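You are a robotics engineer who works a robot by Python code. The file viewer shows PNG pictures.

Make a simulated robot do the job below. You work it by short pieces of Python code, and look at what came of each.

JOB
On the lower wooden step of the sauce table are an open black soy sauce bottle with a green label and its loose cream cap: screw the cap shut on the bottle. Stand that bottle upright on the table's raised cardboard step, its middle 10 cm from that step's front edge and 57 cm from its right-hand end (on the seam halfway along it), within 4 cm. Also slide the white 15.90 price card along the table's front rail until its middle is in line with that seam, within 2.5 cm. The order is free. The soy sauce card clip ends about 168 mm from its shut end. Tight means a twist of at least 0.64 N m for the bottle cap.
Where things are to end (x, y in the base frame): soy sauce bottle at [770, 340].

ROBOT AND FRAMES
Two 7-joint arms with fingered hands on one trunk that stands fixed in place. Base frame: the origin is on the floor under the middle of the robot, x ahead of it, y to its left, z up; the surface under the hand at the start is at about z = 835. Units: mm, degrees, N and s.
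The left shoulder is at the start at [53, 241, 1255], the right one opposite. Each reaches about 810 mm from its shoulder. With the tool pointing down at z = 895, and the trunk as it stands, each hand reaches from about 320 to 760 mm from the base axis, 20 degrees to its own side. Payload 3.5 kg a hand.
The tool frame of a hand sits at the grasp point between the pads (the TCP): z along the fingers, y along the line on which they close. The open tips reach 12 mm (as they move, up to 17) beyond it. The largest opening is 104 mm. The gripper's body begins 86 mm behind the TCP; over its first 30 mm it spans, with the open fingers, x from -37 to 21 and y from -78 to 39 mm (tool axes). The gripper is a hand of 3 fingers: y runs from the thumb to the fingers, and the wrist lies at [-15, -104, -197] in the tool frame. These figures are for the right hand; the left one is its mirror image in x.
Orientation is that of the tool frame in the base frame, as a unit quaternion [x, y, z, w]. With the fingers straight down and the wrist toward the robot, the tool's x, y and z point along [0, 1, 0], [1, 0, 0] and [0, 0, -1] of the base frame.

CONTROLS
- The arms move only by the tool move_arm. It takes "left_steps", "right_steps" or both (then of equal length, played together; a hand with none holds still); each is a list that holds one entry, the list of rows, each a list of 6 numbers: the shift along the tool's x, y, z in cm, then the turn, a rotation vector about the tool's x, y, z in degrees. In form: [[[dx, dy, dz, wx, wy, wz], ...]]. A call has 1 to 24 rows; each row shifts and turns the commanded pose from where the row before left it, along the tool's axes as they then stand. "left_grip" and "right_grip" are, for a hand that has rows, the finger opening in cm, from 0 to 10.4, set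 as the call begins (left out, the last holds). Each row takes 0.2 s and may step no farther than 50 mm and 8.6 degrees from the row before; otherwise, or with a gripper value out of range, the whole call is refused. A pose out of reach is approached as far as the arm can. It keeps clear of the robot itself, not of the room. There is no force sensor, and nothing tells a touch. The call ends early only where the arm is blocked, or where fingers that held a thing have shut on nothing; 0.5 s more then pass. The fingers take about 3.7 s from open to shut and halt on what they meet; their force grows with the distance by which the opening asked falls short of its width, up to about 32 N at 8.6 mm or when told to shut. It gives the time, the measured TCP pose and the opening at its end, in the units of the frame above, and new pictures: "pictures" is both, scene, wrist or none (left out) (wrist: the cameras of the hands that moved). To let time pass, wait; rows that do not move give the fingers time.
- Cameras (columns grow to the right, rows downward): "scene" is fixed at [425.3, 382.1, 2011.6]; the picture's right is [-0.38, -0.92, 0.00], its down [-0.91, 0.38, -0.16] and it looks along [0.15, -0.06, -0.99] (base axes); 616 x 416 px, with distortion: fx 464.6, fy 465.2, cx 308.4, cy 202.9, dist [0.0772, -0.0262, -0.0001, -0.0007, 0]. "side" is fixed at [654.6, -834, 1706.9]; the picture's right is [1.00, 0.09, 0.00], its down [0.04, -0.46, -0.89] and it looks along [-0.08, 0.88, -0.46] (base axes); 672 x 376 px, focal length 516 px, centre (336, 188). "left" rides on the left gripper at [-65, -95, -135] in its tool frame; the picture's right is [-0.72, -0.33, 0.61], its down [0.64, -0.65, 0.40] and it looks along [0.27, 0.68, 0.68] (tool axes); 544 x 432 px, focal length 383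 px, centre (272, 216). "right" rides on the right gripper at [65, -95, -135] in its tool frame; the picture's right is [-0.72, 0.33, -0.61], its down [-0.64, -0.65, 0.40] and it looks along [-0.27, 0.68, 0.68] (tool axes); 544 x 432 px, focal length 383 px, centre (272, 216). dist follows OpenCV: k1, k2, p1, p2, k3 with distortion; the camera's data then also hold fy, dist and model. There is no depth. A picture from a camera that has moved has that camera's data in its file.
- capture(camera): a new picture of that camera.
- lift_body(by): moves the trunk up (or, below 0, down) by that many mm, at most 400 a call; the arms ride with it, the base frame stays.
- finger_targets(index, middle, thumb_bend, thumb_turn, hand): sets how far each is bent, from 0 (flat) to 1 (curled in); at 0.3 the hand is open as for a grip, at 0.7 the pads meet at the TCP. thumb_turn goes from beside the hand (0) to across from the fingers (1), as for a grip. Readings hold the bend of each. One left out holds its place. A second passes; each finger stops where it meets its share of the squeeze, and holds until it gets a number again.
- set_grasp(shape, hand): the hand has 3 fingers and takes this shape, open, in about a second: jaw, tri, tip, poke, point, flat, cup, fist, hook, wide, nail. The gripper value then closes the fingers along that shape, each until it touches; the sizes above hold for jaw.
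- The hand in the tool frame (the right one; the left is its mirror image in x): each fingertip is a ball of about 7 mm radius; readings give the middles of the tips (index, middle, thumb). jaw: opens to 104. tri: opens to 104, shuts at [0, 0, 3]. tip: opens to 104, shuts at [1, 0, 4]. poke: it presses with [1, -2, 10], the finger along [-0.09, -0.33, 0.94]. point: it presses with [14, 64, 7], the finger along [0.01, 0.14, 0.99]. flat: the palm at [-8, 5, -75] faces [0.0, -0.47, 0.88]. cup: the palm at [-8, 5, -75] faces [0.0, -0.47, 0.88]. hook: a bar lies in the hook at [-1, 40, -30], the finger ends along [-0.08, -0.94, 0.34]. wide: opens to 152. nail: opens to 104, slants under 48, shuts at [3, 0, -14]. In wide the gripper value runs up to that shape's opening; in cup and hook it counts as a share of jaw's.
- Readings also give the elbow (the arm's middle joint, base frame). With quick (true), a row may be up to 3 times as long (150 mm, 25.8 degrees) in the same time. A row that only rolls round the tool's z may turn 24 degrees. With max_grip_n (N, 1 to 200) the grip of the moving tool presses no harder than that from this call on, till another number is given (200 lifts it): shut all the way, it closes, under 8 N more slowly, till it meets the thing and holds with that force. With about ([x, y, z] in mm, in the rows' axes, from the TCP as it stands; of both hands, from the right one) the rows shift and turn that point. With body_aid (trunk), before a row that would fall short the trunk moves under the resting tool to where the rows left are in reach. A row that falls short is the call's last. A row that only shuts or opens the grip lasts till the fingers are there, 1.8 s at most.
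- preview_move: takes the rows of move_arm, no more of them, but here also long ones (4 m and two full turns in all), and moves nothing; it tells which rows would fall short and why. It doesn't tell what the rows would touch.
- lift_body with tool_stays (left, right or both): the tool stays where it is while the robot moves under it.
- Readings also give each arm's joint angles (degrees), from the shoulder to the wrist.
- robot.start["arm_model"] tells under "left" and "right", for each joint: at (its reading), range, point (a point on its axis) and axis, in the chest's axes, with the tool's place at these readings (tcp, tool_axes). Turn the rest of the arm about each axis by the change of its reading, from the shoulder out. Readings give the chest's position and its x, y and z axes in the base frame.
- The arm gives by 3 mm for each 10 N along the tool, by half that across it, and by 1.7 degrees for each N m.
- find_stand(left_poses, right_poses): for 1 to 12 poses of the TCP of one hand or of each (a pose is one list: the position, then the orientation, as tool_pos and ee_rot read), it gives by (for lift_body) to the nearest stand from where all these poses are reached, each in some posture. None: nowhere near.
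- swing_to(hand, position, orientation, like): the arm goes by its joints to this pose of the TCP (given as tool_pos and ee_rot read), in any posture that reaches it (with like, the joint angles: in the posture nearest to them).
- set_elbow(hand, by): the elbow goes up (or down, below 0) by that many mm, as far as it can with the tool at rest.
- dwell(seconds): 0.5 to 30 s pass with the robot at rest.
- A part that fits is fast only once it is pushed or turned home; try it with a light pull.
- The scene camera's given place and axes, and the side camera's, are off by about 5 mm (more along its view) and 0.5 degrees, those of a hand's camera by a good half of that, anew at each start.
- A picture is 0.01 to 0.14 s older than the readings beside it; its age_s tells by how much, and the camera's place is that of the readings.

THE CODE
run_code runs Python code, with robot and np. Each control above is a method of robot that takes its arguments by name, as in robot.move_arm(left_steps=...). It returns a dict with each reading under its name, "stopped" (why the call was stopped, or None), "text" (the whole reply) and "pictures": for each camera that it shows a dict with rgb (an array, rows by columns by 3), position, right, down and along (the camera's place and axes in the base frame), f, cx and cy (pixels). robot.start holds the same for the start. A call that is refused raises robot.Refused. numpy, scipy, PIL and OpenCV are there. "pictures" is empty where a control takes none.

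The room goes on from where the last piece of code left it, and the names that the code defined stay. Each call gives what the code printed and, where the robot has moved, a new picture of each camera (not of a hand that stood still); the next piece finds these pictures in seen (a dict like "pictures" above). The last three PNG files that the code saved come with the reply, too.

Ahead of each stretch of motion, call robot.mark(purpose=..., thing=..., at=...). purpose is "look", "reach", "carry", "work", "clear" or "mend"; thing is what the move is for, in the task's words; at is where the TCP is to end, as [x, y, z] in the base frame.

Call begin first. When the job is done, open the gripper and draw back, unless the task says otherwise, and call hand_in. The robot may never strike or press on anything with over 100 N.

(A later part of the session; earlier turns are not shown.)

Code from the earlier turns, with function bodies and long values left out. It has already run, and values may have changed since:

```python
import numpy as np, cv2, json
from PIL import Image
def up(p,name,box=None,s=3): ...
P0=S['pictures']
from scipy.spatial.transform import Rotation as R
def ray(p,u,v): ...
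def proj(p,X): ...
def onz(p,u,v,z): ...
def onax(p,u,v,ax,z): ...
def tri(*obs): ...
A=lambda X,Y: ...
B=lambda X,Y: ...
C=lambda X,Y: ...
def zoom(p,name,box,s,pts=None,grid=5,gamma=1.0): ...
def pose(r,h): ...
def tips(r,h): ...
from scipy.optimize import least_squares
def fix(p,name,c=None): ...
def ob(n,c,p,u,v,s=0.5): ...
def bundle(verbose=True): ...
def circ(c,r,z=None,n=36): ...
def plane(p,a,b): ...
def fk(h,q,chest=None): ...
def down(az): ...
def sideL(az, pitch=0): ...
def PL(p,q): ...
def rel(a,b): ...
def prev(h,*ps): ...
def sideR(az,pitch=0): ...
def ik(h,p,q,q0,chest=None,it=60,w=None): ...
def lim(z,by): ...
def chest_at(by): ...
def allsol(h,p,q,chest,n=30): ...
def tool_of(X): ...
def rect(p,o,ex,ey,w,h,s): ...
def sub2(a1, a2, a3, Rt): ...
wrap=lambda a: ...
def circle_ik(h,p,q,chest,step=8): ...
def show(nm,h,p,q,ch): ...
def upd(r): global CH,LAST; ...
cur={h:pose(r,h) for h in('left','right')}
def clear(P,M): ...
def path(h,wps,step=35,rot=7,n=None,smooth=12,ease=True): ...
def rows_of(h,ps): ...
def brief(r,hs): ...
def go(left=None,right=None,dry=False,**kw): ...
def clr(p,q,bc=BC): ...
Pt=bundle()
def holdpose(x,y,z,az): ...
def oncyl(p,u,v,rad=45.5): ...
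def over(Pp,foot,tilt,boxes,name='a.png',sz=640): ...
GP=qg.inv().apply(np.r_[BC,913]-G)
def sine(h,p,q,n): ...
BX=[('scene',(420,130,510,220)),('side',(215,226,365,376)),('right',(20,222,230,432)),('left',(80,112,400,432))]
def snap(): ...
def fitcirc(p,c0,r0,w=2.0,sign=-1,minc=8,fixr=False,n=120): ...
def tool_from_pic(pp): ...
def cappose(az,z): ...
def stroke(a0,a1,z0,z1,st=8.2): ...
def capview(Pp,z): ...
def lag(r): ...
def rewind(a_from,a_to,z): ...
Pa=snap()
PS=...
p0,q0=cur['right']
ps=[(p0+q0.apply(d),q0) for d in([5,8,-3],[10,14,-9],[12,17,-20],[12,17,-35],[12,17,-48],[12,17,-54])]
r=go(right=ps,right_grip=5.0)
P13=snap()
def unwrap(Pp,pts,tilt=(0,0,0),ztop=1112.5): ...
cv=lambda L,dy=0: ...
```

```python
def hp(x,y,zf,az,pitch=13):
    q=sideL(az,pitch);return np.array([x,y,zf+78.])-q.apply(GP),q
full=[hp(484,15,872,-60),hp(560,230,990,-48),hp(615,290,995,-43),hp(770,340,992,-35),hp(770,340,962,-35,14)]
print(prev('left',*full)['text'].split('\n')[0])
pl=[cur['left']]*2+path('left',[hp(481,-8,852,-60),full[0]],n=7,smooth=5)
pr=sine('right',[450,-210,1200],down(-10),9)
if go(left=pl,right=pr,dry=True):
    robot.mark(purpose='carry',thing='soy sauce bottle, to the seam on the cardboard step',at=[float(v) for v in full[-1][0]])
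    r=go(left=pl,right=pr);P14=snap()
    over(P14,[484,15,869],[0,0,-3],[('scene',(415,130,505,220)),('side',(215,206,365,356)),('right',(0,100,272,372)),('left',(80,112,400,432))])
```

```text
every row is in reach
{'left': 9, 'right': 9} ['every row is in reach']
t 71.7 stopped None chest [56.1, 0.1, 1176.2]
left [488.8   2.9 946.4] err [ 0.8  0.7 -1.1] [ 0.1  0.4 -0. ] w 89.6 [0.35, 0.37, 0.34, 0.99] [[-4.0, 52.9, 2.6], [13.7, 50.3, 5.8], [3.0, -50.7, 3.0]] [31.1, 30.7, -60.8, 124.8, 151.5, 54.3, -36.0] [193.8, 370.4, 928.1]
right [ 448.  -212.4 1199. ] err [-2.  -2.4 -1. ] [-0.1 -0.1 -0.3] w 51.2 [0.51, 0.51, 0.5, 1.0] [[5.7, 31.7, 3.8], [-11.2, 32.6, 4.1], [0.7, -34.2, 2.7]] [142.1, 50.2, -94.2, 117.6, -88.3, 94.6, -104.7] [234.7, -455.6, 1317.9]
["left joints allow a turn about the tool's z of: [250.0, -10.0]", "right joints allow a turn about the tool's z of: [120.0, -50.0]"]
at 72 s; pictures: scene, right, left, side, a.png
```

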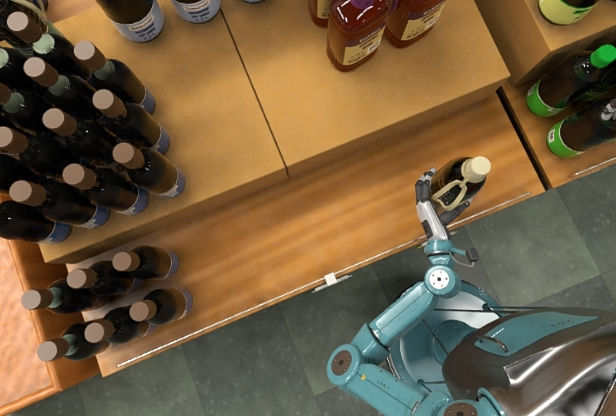

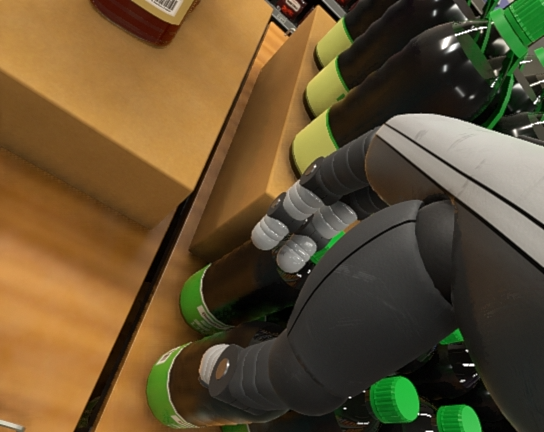

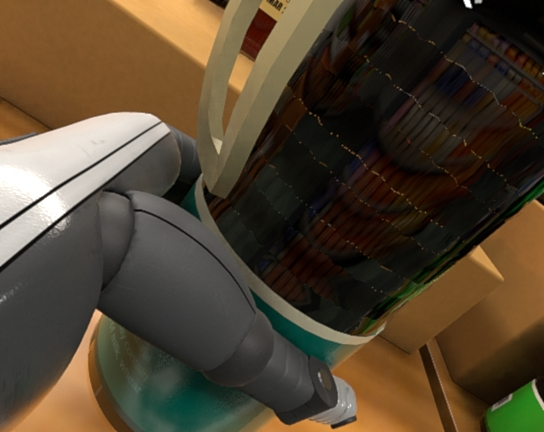

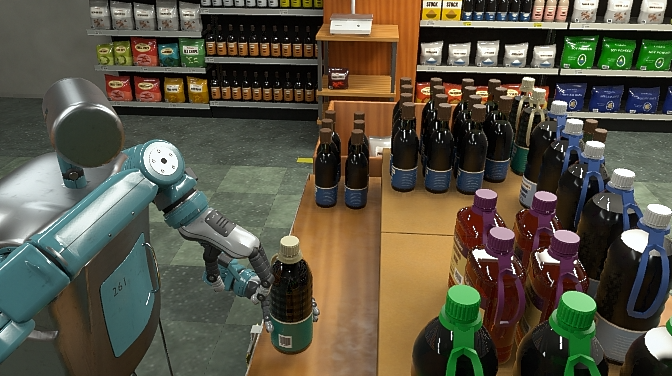

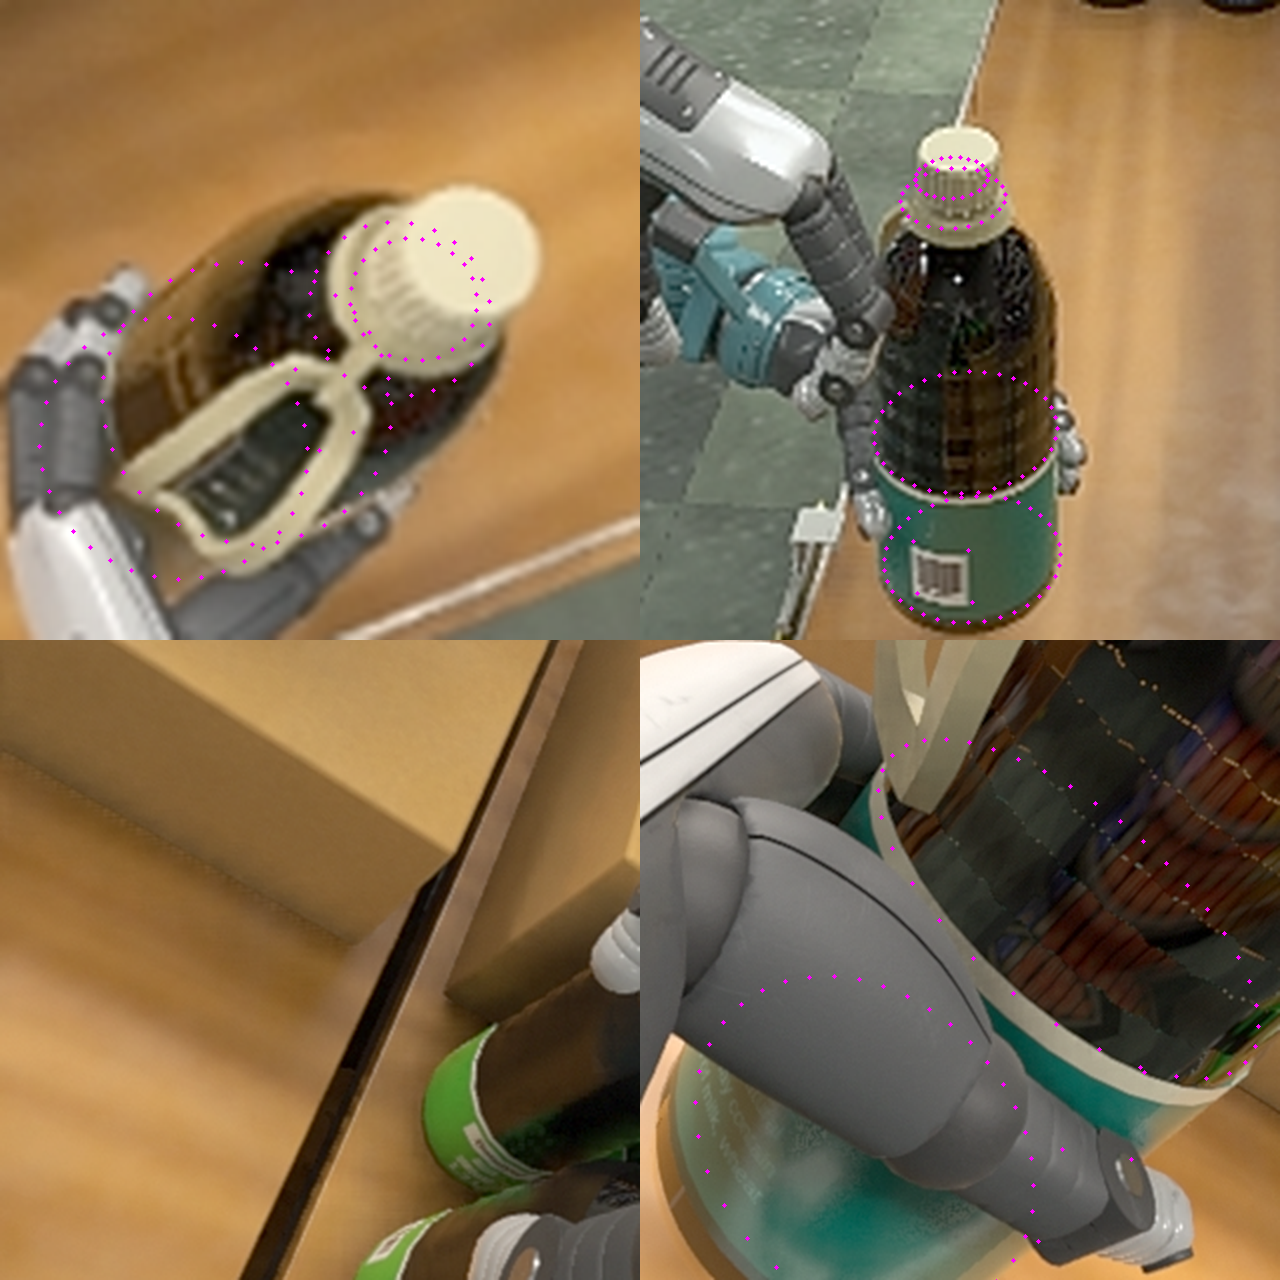

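```python
def shiftpx(A_,B_,box=(185,90,265,215)):
    g=lambda p:cv2.cvtColor(p['rgb'],cv2.COLOR_RGB2GRAY)
    pts=np.float32([[212,192],[222,197],[216,146],[340,338],[372,332]]).reshape(-1,1,2)
    q,st,_=cv2.calcOpticalFlowPyrLK(g(A_),g(B_),pts,None,winSize=(15,15));return (q-pts).reshape(-1,2)
Pn=snap();d=shiftpx(P14['left'],Pn['left']);print(d)
pl=path('left',[hp(555,215,985,-49,11),hp(615,290,996,-43,11),hp(770,340,990,-35,11)],n=22,smooth=25)
print(np.array([p+q.apply(GP)-[0,0,78] for p,q in pl]))
if np.abs(d[:3]).max()<1 and go(left=pl,dry=True):
    r=go(left=pl);P15=snap()
    BX2=[('scene',(220,55,330,165)),('side',(355,115,475,235)),('left',(112,0,544,432)),('left',(80,112,400,432))]
    over(P15,[770,340,987],[0,0,21],BX2)
```

```text
[[-0.  -0.4]
 [ 0.  -0.3]
 [ 0.  -0.2]
 [ 0.1  0.1]
 [-0.3  0.3]]
[[487.2  24.1 877.1]
 [493.3  41.3 886.9]
 [500.5  61.6 898.3]
 [507.7  81.9 909.7]
 [514.9 102.1 921.2]
 [522.1 122.3 932.6]
 [529.3 142.6 944.1]
 [536.5 162.8 955.5]
 [543.8 183.  966.7]
 [552.2 203.  976.8]
 [563.1 222.5 984.1]
 [576.6 241.6 988.6]
 [591.5 260.1 991.5]
 [607.8 277.1 993.7]
 [626.6 290.5 994.8]
 [648.1 300.2 994.6]
 [670.8 308.  993.8]
 [693.9 315.5 992.9]
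 [716.9 322.9 992.1]
 [740.  330.3 991.2]
 [759.6 336.7 990.4]
 [770.  340.  990. ]]
{'left': 22} ['every row is in reach']
t 77.2 stopped None chest [56.1, 1.0, 1177.8]
left [ 778.8  333.8 1064.9] err [-0.3  3.8 -1. ] [-0.1  0.3  0. ] w 89.7 [0.35, 0.37, 0.34, 1.0] [[-4.0, 52.9, 2.6], [13.7, 50.3, 5.8], [3.0, -50.7, 3.0]] [116.8, 37.2, -144.0, 71.9, 164.1, 30.8, 48.6] [319.5, 411.8, 1233.0]
["left joints allow a turn about the tool's z of: [70.0, 0.0]"]
at 77 s; pictures: scene, left, side, a.png
```

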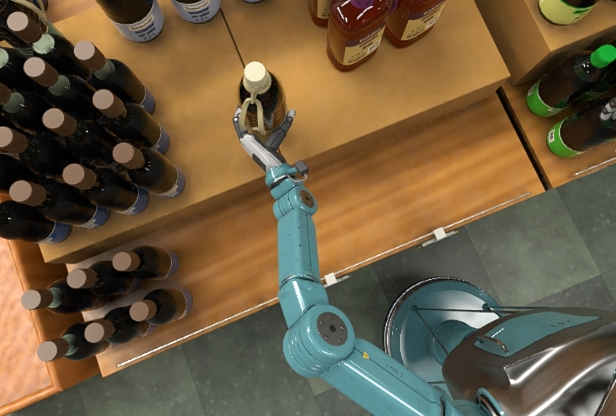

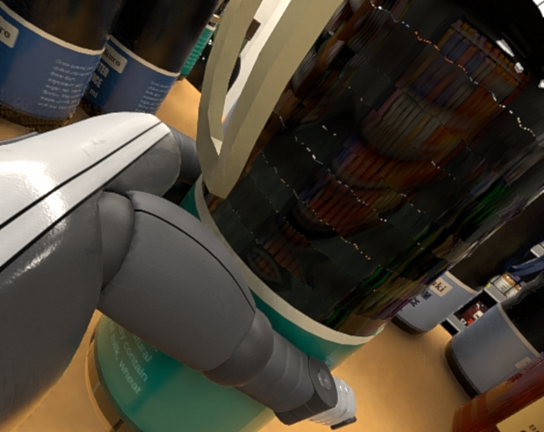

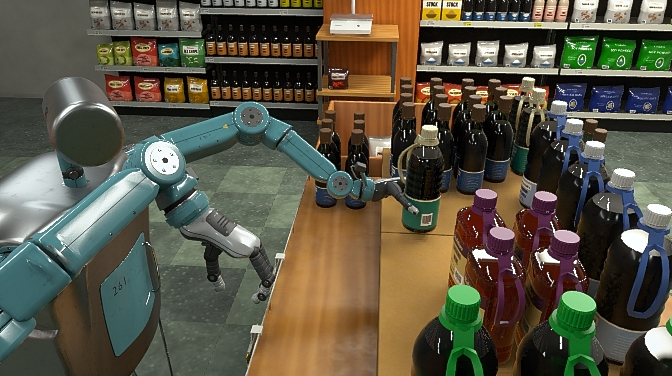

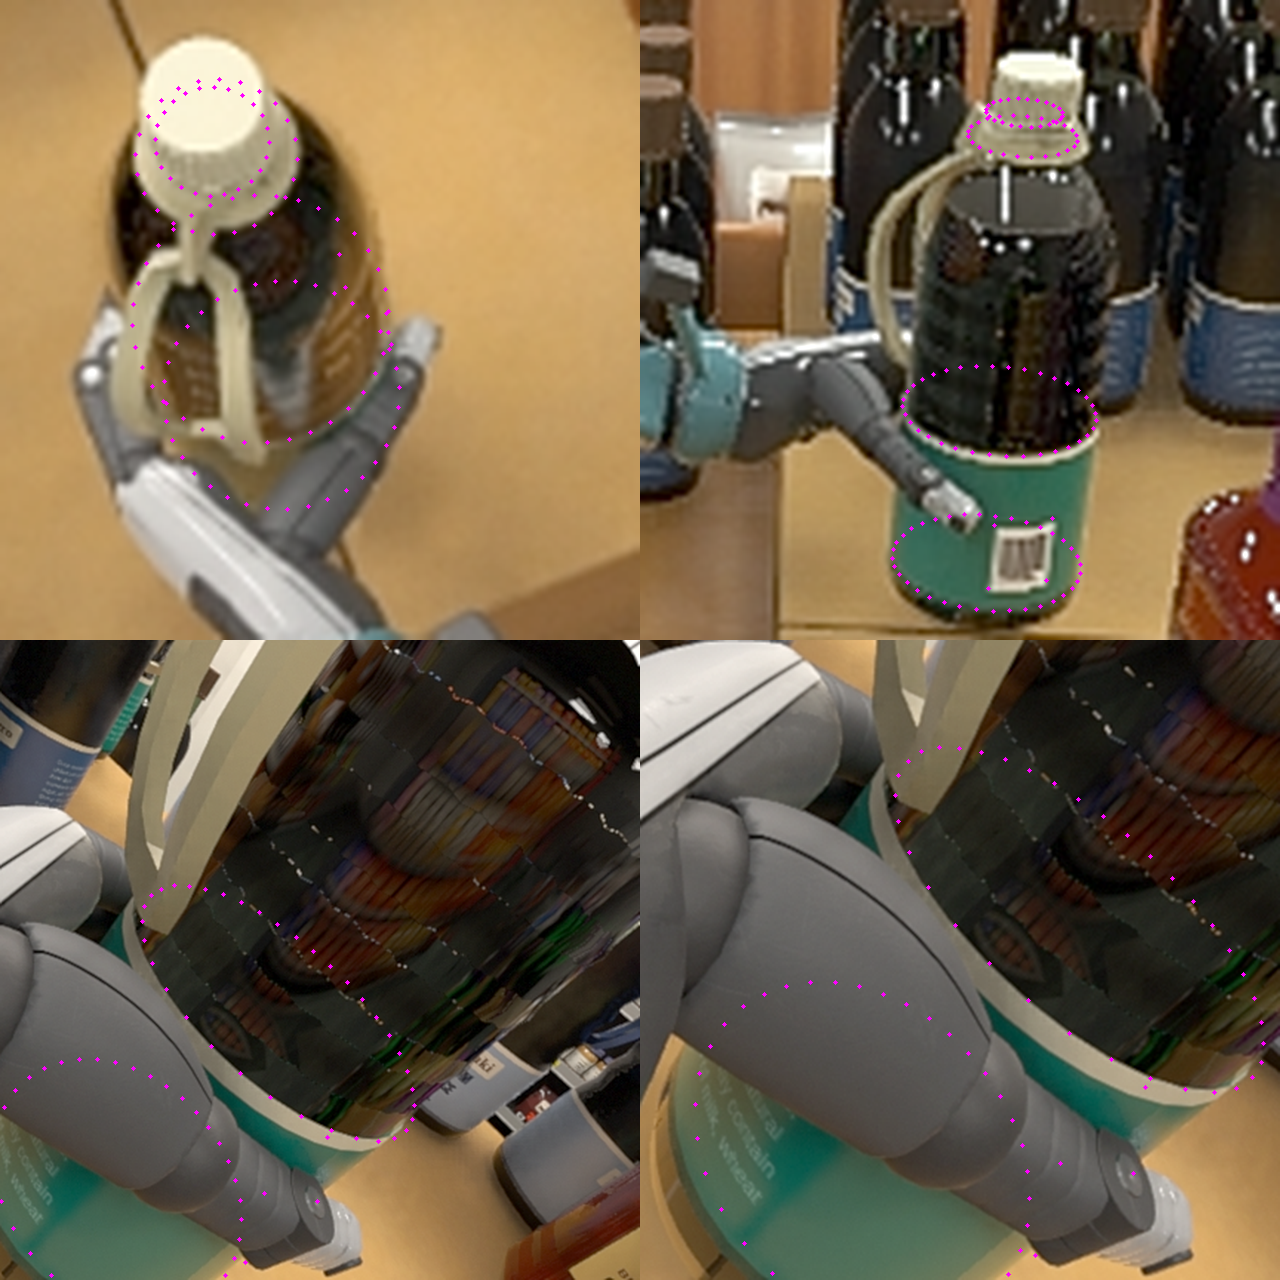

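```python
tp,tq=hp(771,339,963,-35,11)
pl=sine('left',tp,tq,7)
print(prev('left',(tp,tq),hp(690,396,972,-38,11),hp(590,430,1010,-45,11))['text'].split('\n')[0])
if go(left=pl,dry=True):
    r=go(left=pl);P16=snap()
    BX2=[('scene',(220,60,330,170)),('side',(355,125,475,245)),('left',(112,0,544,432)),('left',(80,112,400,432))]
    over(P16,[770,340,964],[0,0,21],BX2)
```

```text
every row is in reach
{'left': 7} ['every row is in reach']
t 79.0 stopped None chest [56.5, 0.7, 1176.2]
left [ 779.7  331.  1044. ] err [-0.4  2.   5.1] [0.1 0.1 0. ] w 89.7 [0.35, 0.37, 0.34, 0.99] [[-4.5, 53.0, 3.1], [13.5, 50.2, 5.6], [2.3, -50.8, 4.7]] [109.2, 40.1, -133.2, 69.9, 162.7, 30.4, 41.1] [320.7, 420.4, 1198.8]
["left joints allow a turn about the tool's z of: [60.0, 0.0]"]
at 79 s; pictures: scene, left, side, a.png
```

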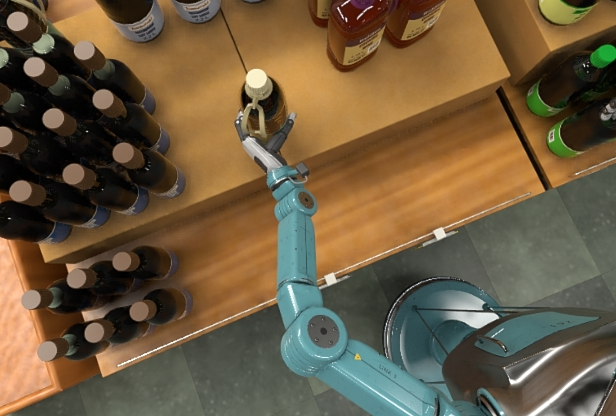

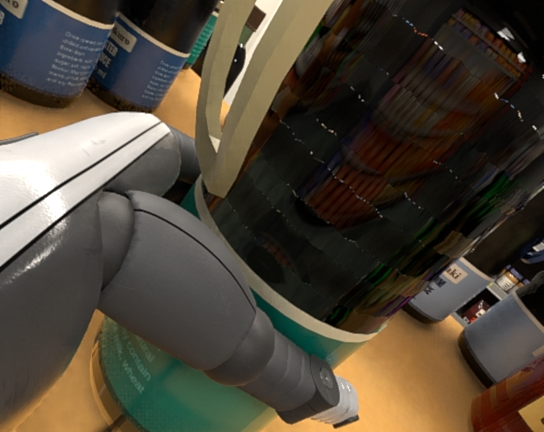

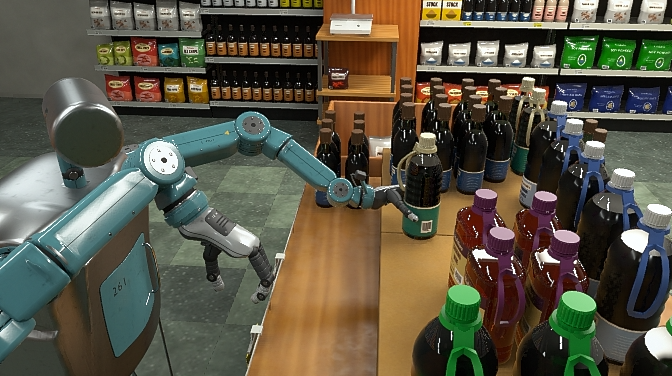

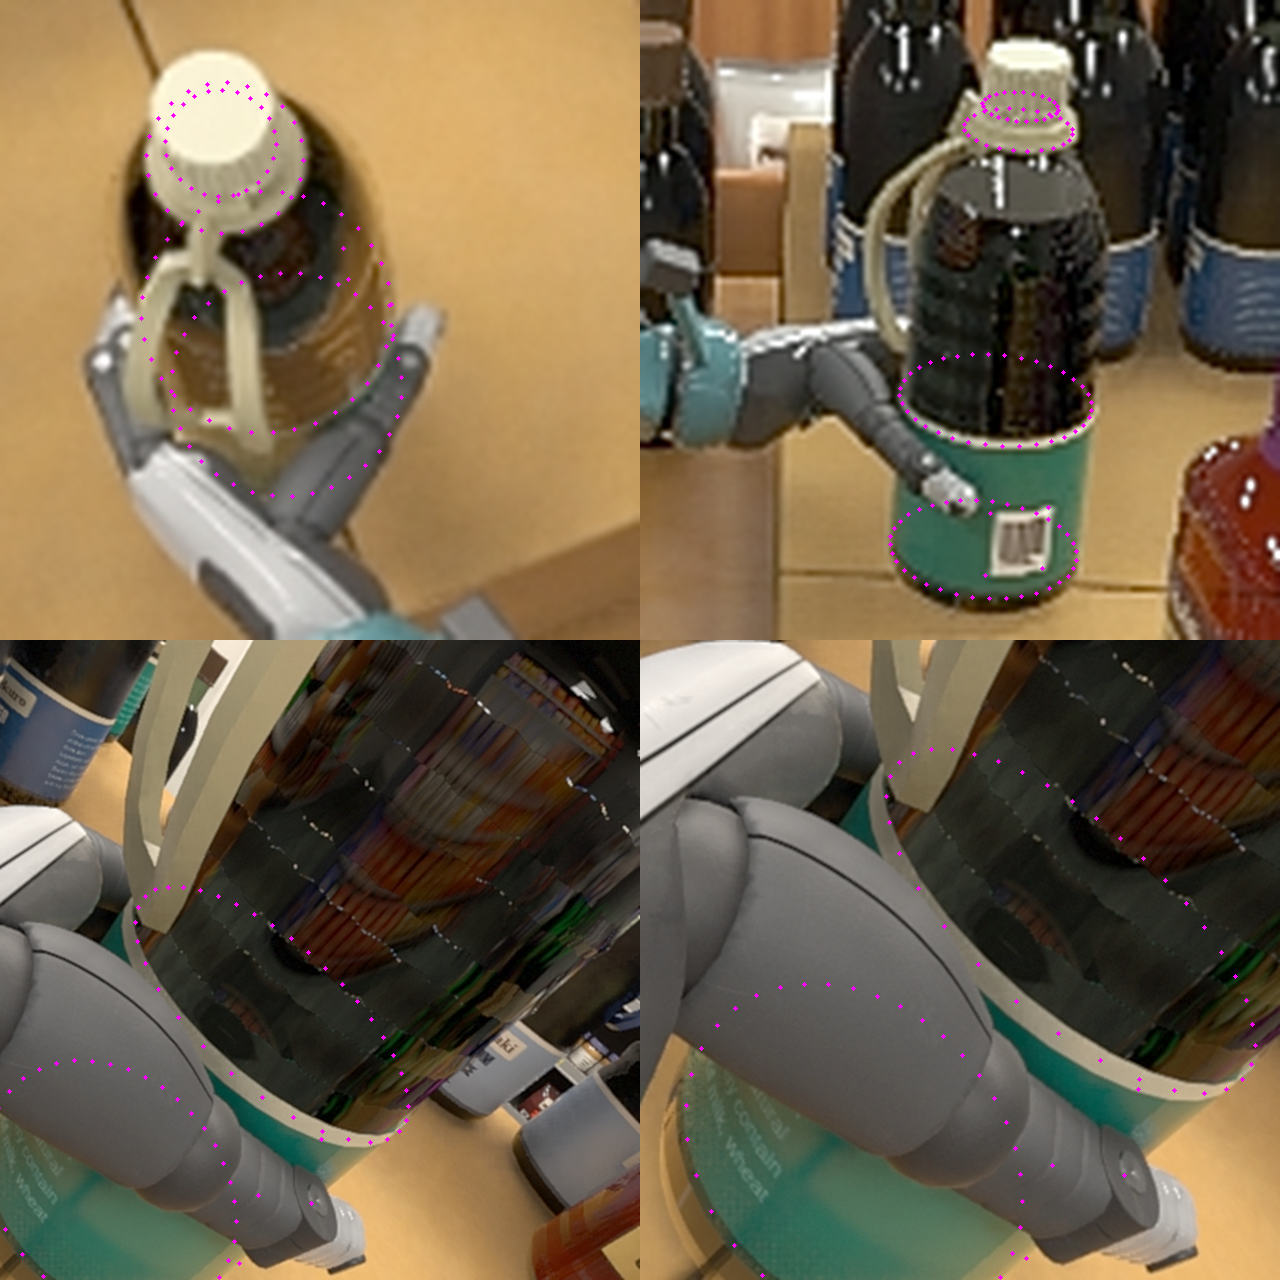

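```python
w1=hp(689,396,966,-35,11);w2=hp(590,430,1005,-42,11)
robot.mark(purpose='clear',thing='soy sauce bottle',at=[float(v) for v in w2[0]])
r=go(left=[cur['left']],left_grip=13.0)
if r['left_gripper_width']>118:
    pl=path('left',[w1,w2],step=24,smooth=12)
    if go(left=pl,dry=True): r=go(left=pl)
P17=snap()
over(P17,[771,340,965],[0,0,23],[('scene',(220,60,330,170)),('side',(355,125,475,245)),('left',(112,0,544,432)),('scene',(290,240,370,320))])
a=np.hstack([P0['scene']['rgb'],P17['scene']['rgb']]);b_=np.hstack([P0['side']['rgb'],P17['side']['rgb']])
Image.fromarray(np.vstack([cv2.resize(a,(1344,454)),b_])).save('b.png')
Image.fromarray(np.vstack([cv2.resize(cv2.absdiff(P0['scene']['rgb'],P17['scene']['rgb']),(672,454)),cv2.absdiff(P0['side']['rgb'],P17['side']['rgb'])])).save('c.png')
```

```text
t 81.4 stopped None chest [56.2, 0.3, 1176.2]
left [ 779.8  329.1 1040.1] err [-0.3  0.1  1.2] [ 0.2  0.2 -0. ] w 130.0 [0.23, 0.23, 0.0, 1.0] [[-6.6, 71.0, -4.9], [10.9, 71.8, -4.2], [-0.2, -72.2, -5.8]] [108.5, 39.8, -132.8, 69.3, 162.1, 30.4, 41.5] [320.6, 416.6, 1191.5]
["left joints allow a turn about the tool's z of: [60.0, 0.0]"]
{'left': 11} ['every row is in reach']
t 84.0 stopped None chest [54.1, 0.6, 1177.9]
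left [ 597.   420.6 1080.8] err [-0.8  1.6 -0.1] [-0.1  0.1  0.1] w 130.0 [0.23, 0.23, 0.0, 1.0] [[-6.6, 71.0, -4.9], [10.9, 71.8, -4.2], [-0.2, -72.2, -5.8]] [123.2, 86.6, -129.0, 107.0, 159.8, 16.5, 13.8] [119.0, 538.4, 1176.2]
["left joints allow a turn about the tool's z of: [0.0, 0.0]"]
at 84 s; pictures: scene, left, side, a.png, b.png, c.png
```

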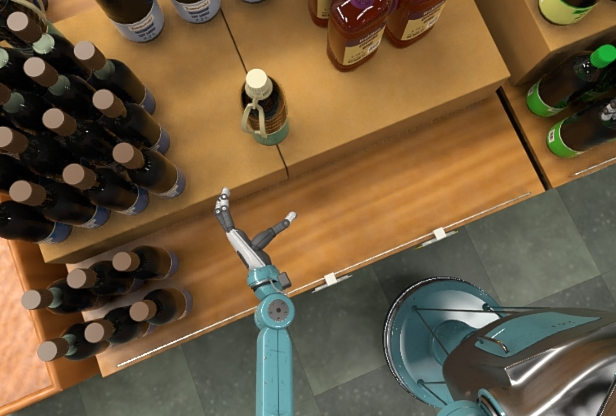

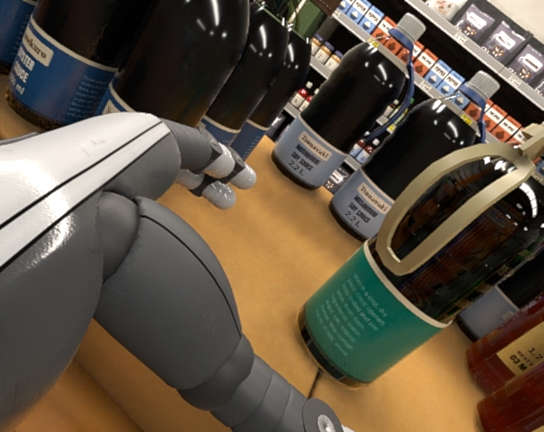

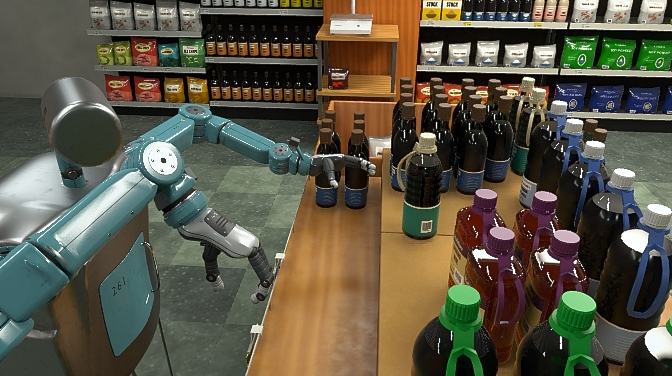

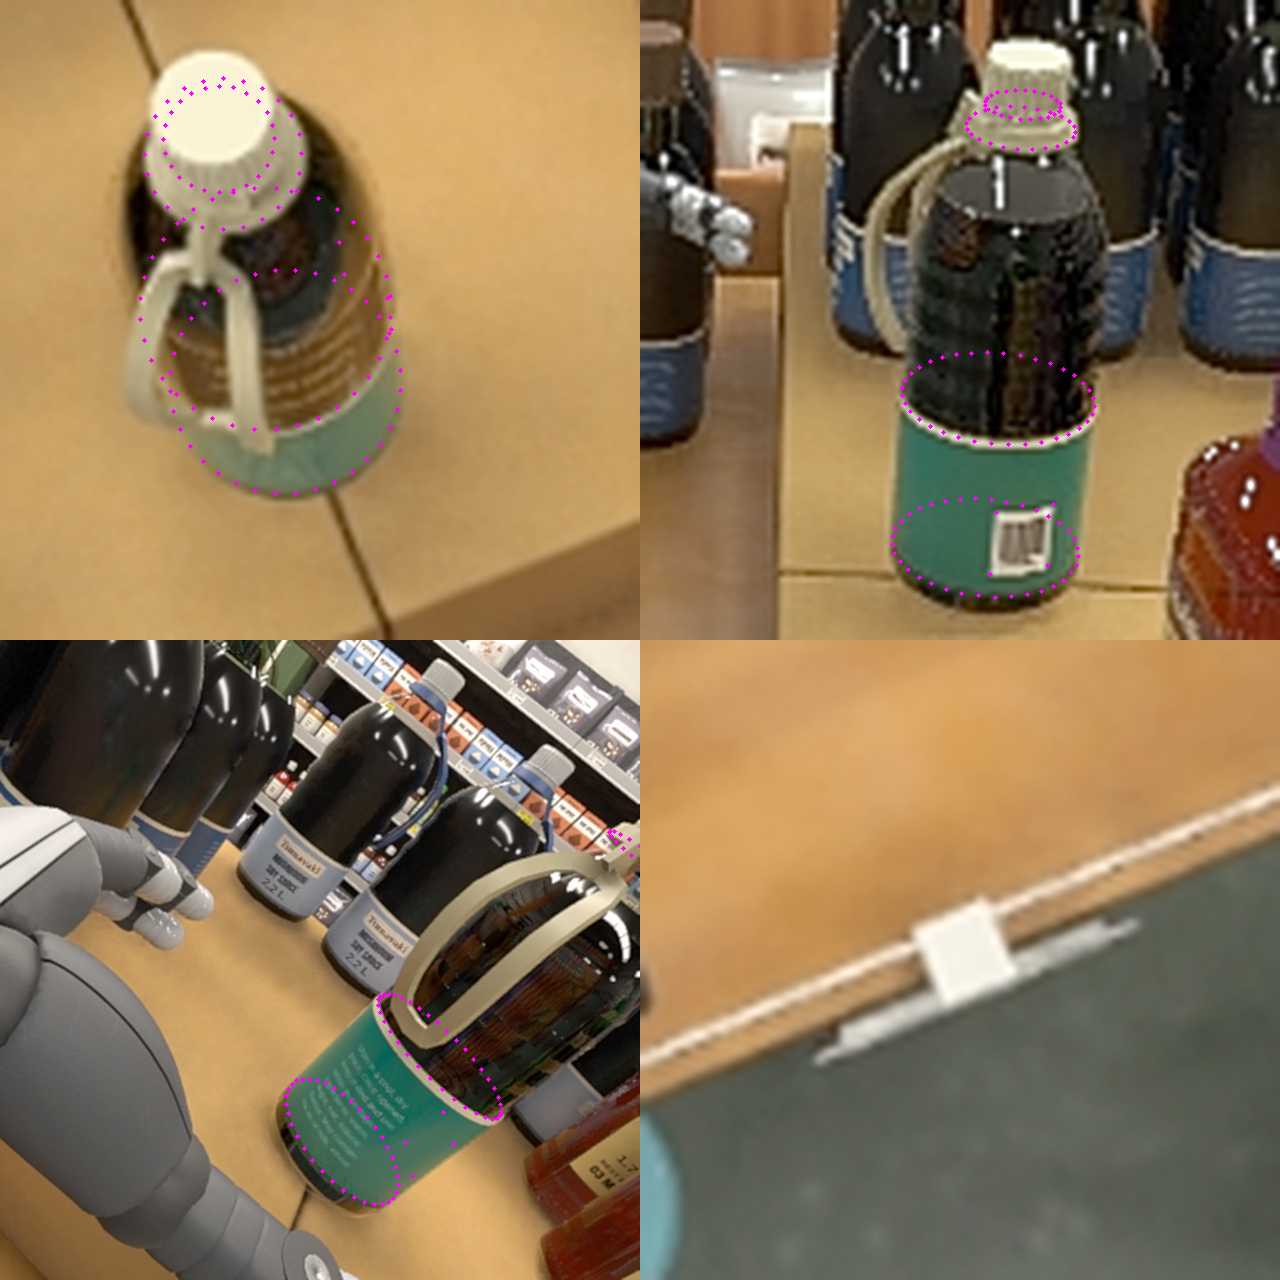

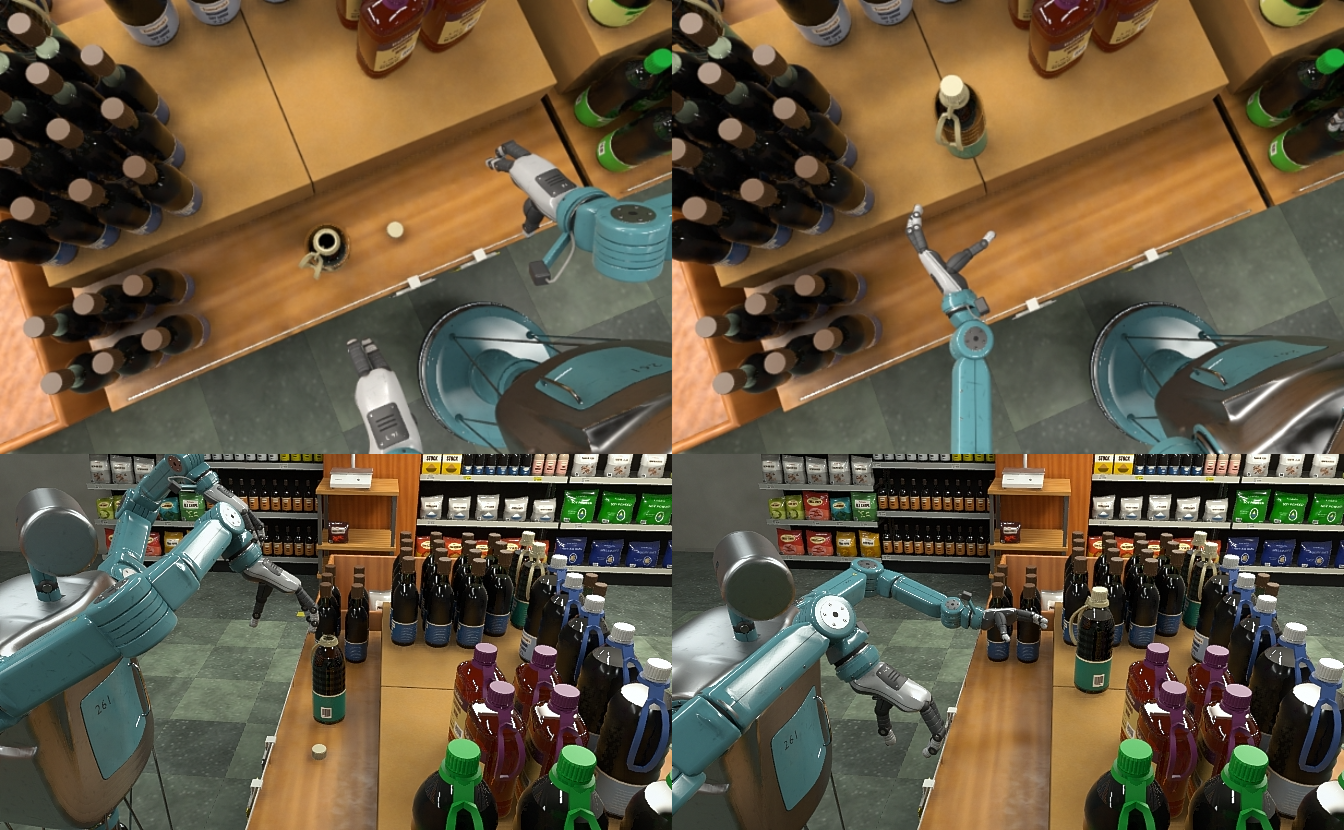

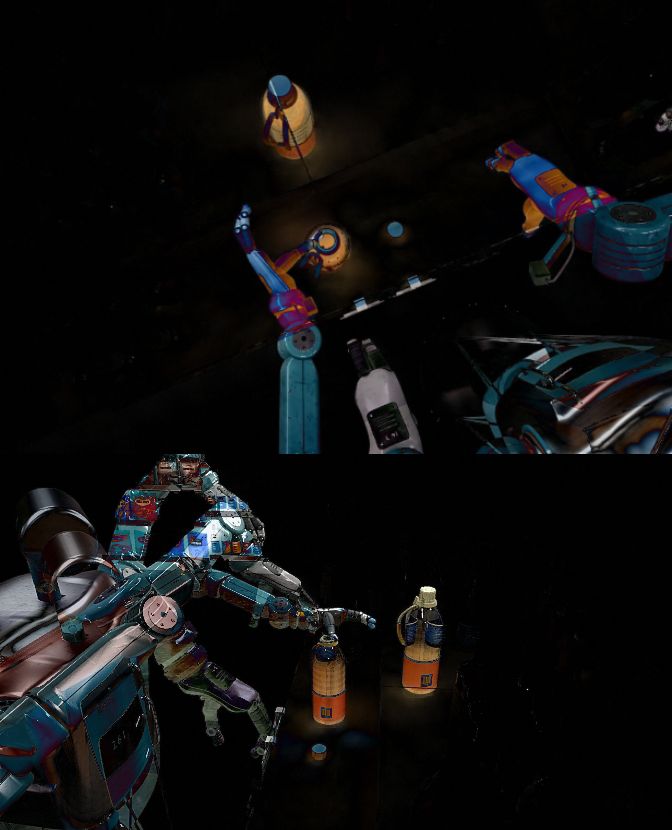

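```python
S17,D17=fix(P17['scene'],'scene'),fix(P17['side'],'side')
print('cap top',tri((S17,220+212*110/640,60+108*110/640),(D17,355+(1028-640)*120/640,125+52*120/640)))
print('clip',onz(S17,290+(965-640)/8,240+(952-640)/8,870.4),'seam',Pt['seam'])
```

```text
cap top (array([ 770.6,  339.7, 1244.5]), array([0.9, 0.9]))
clip [393.8 340.8 870.4] seam [670.8 339.6 963.5]
at 84 s; pictures: none, as the robot has not moved
```

Request:
hand_in()

```text
Handed in.
```

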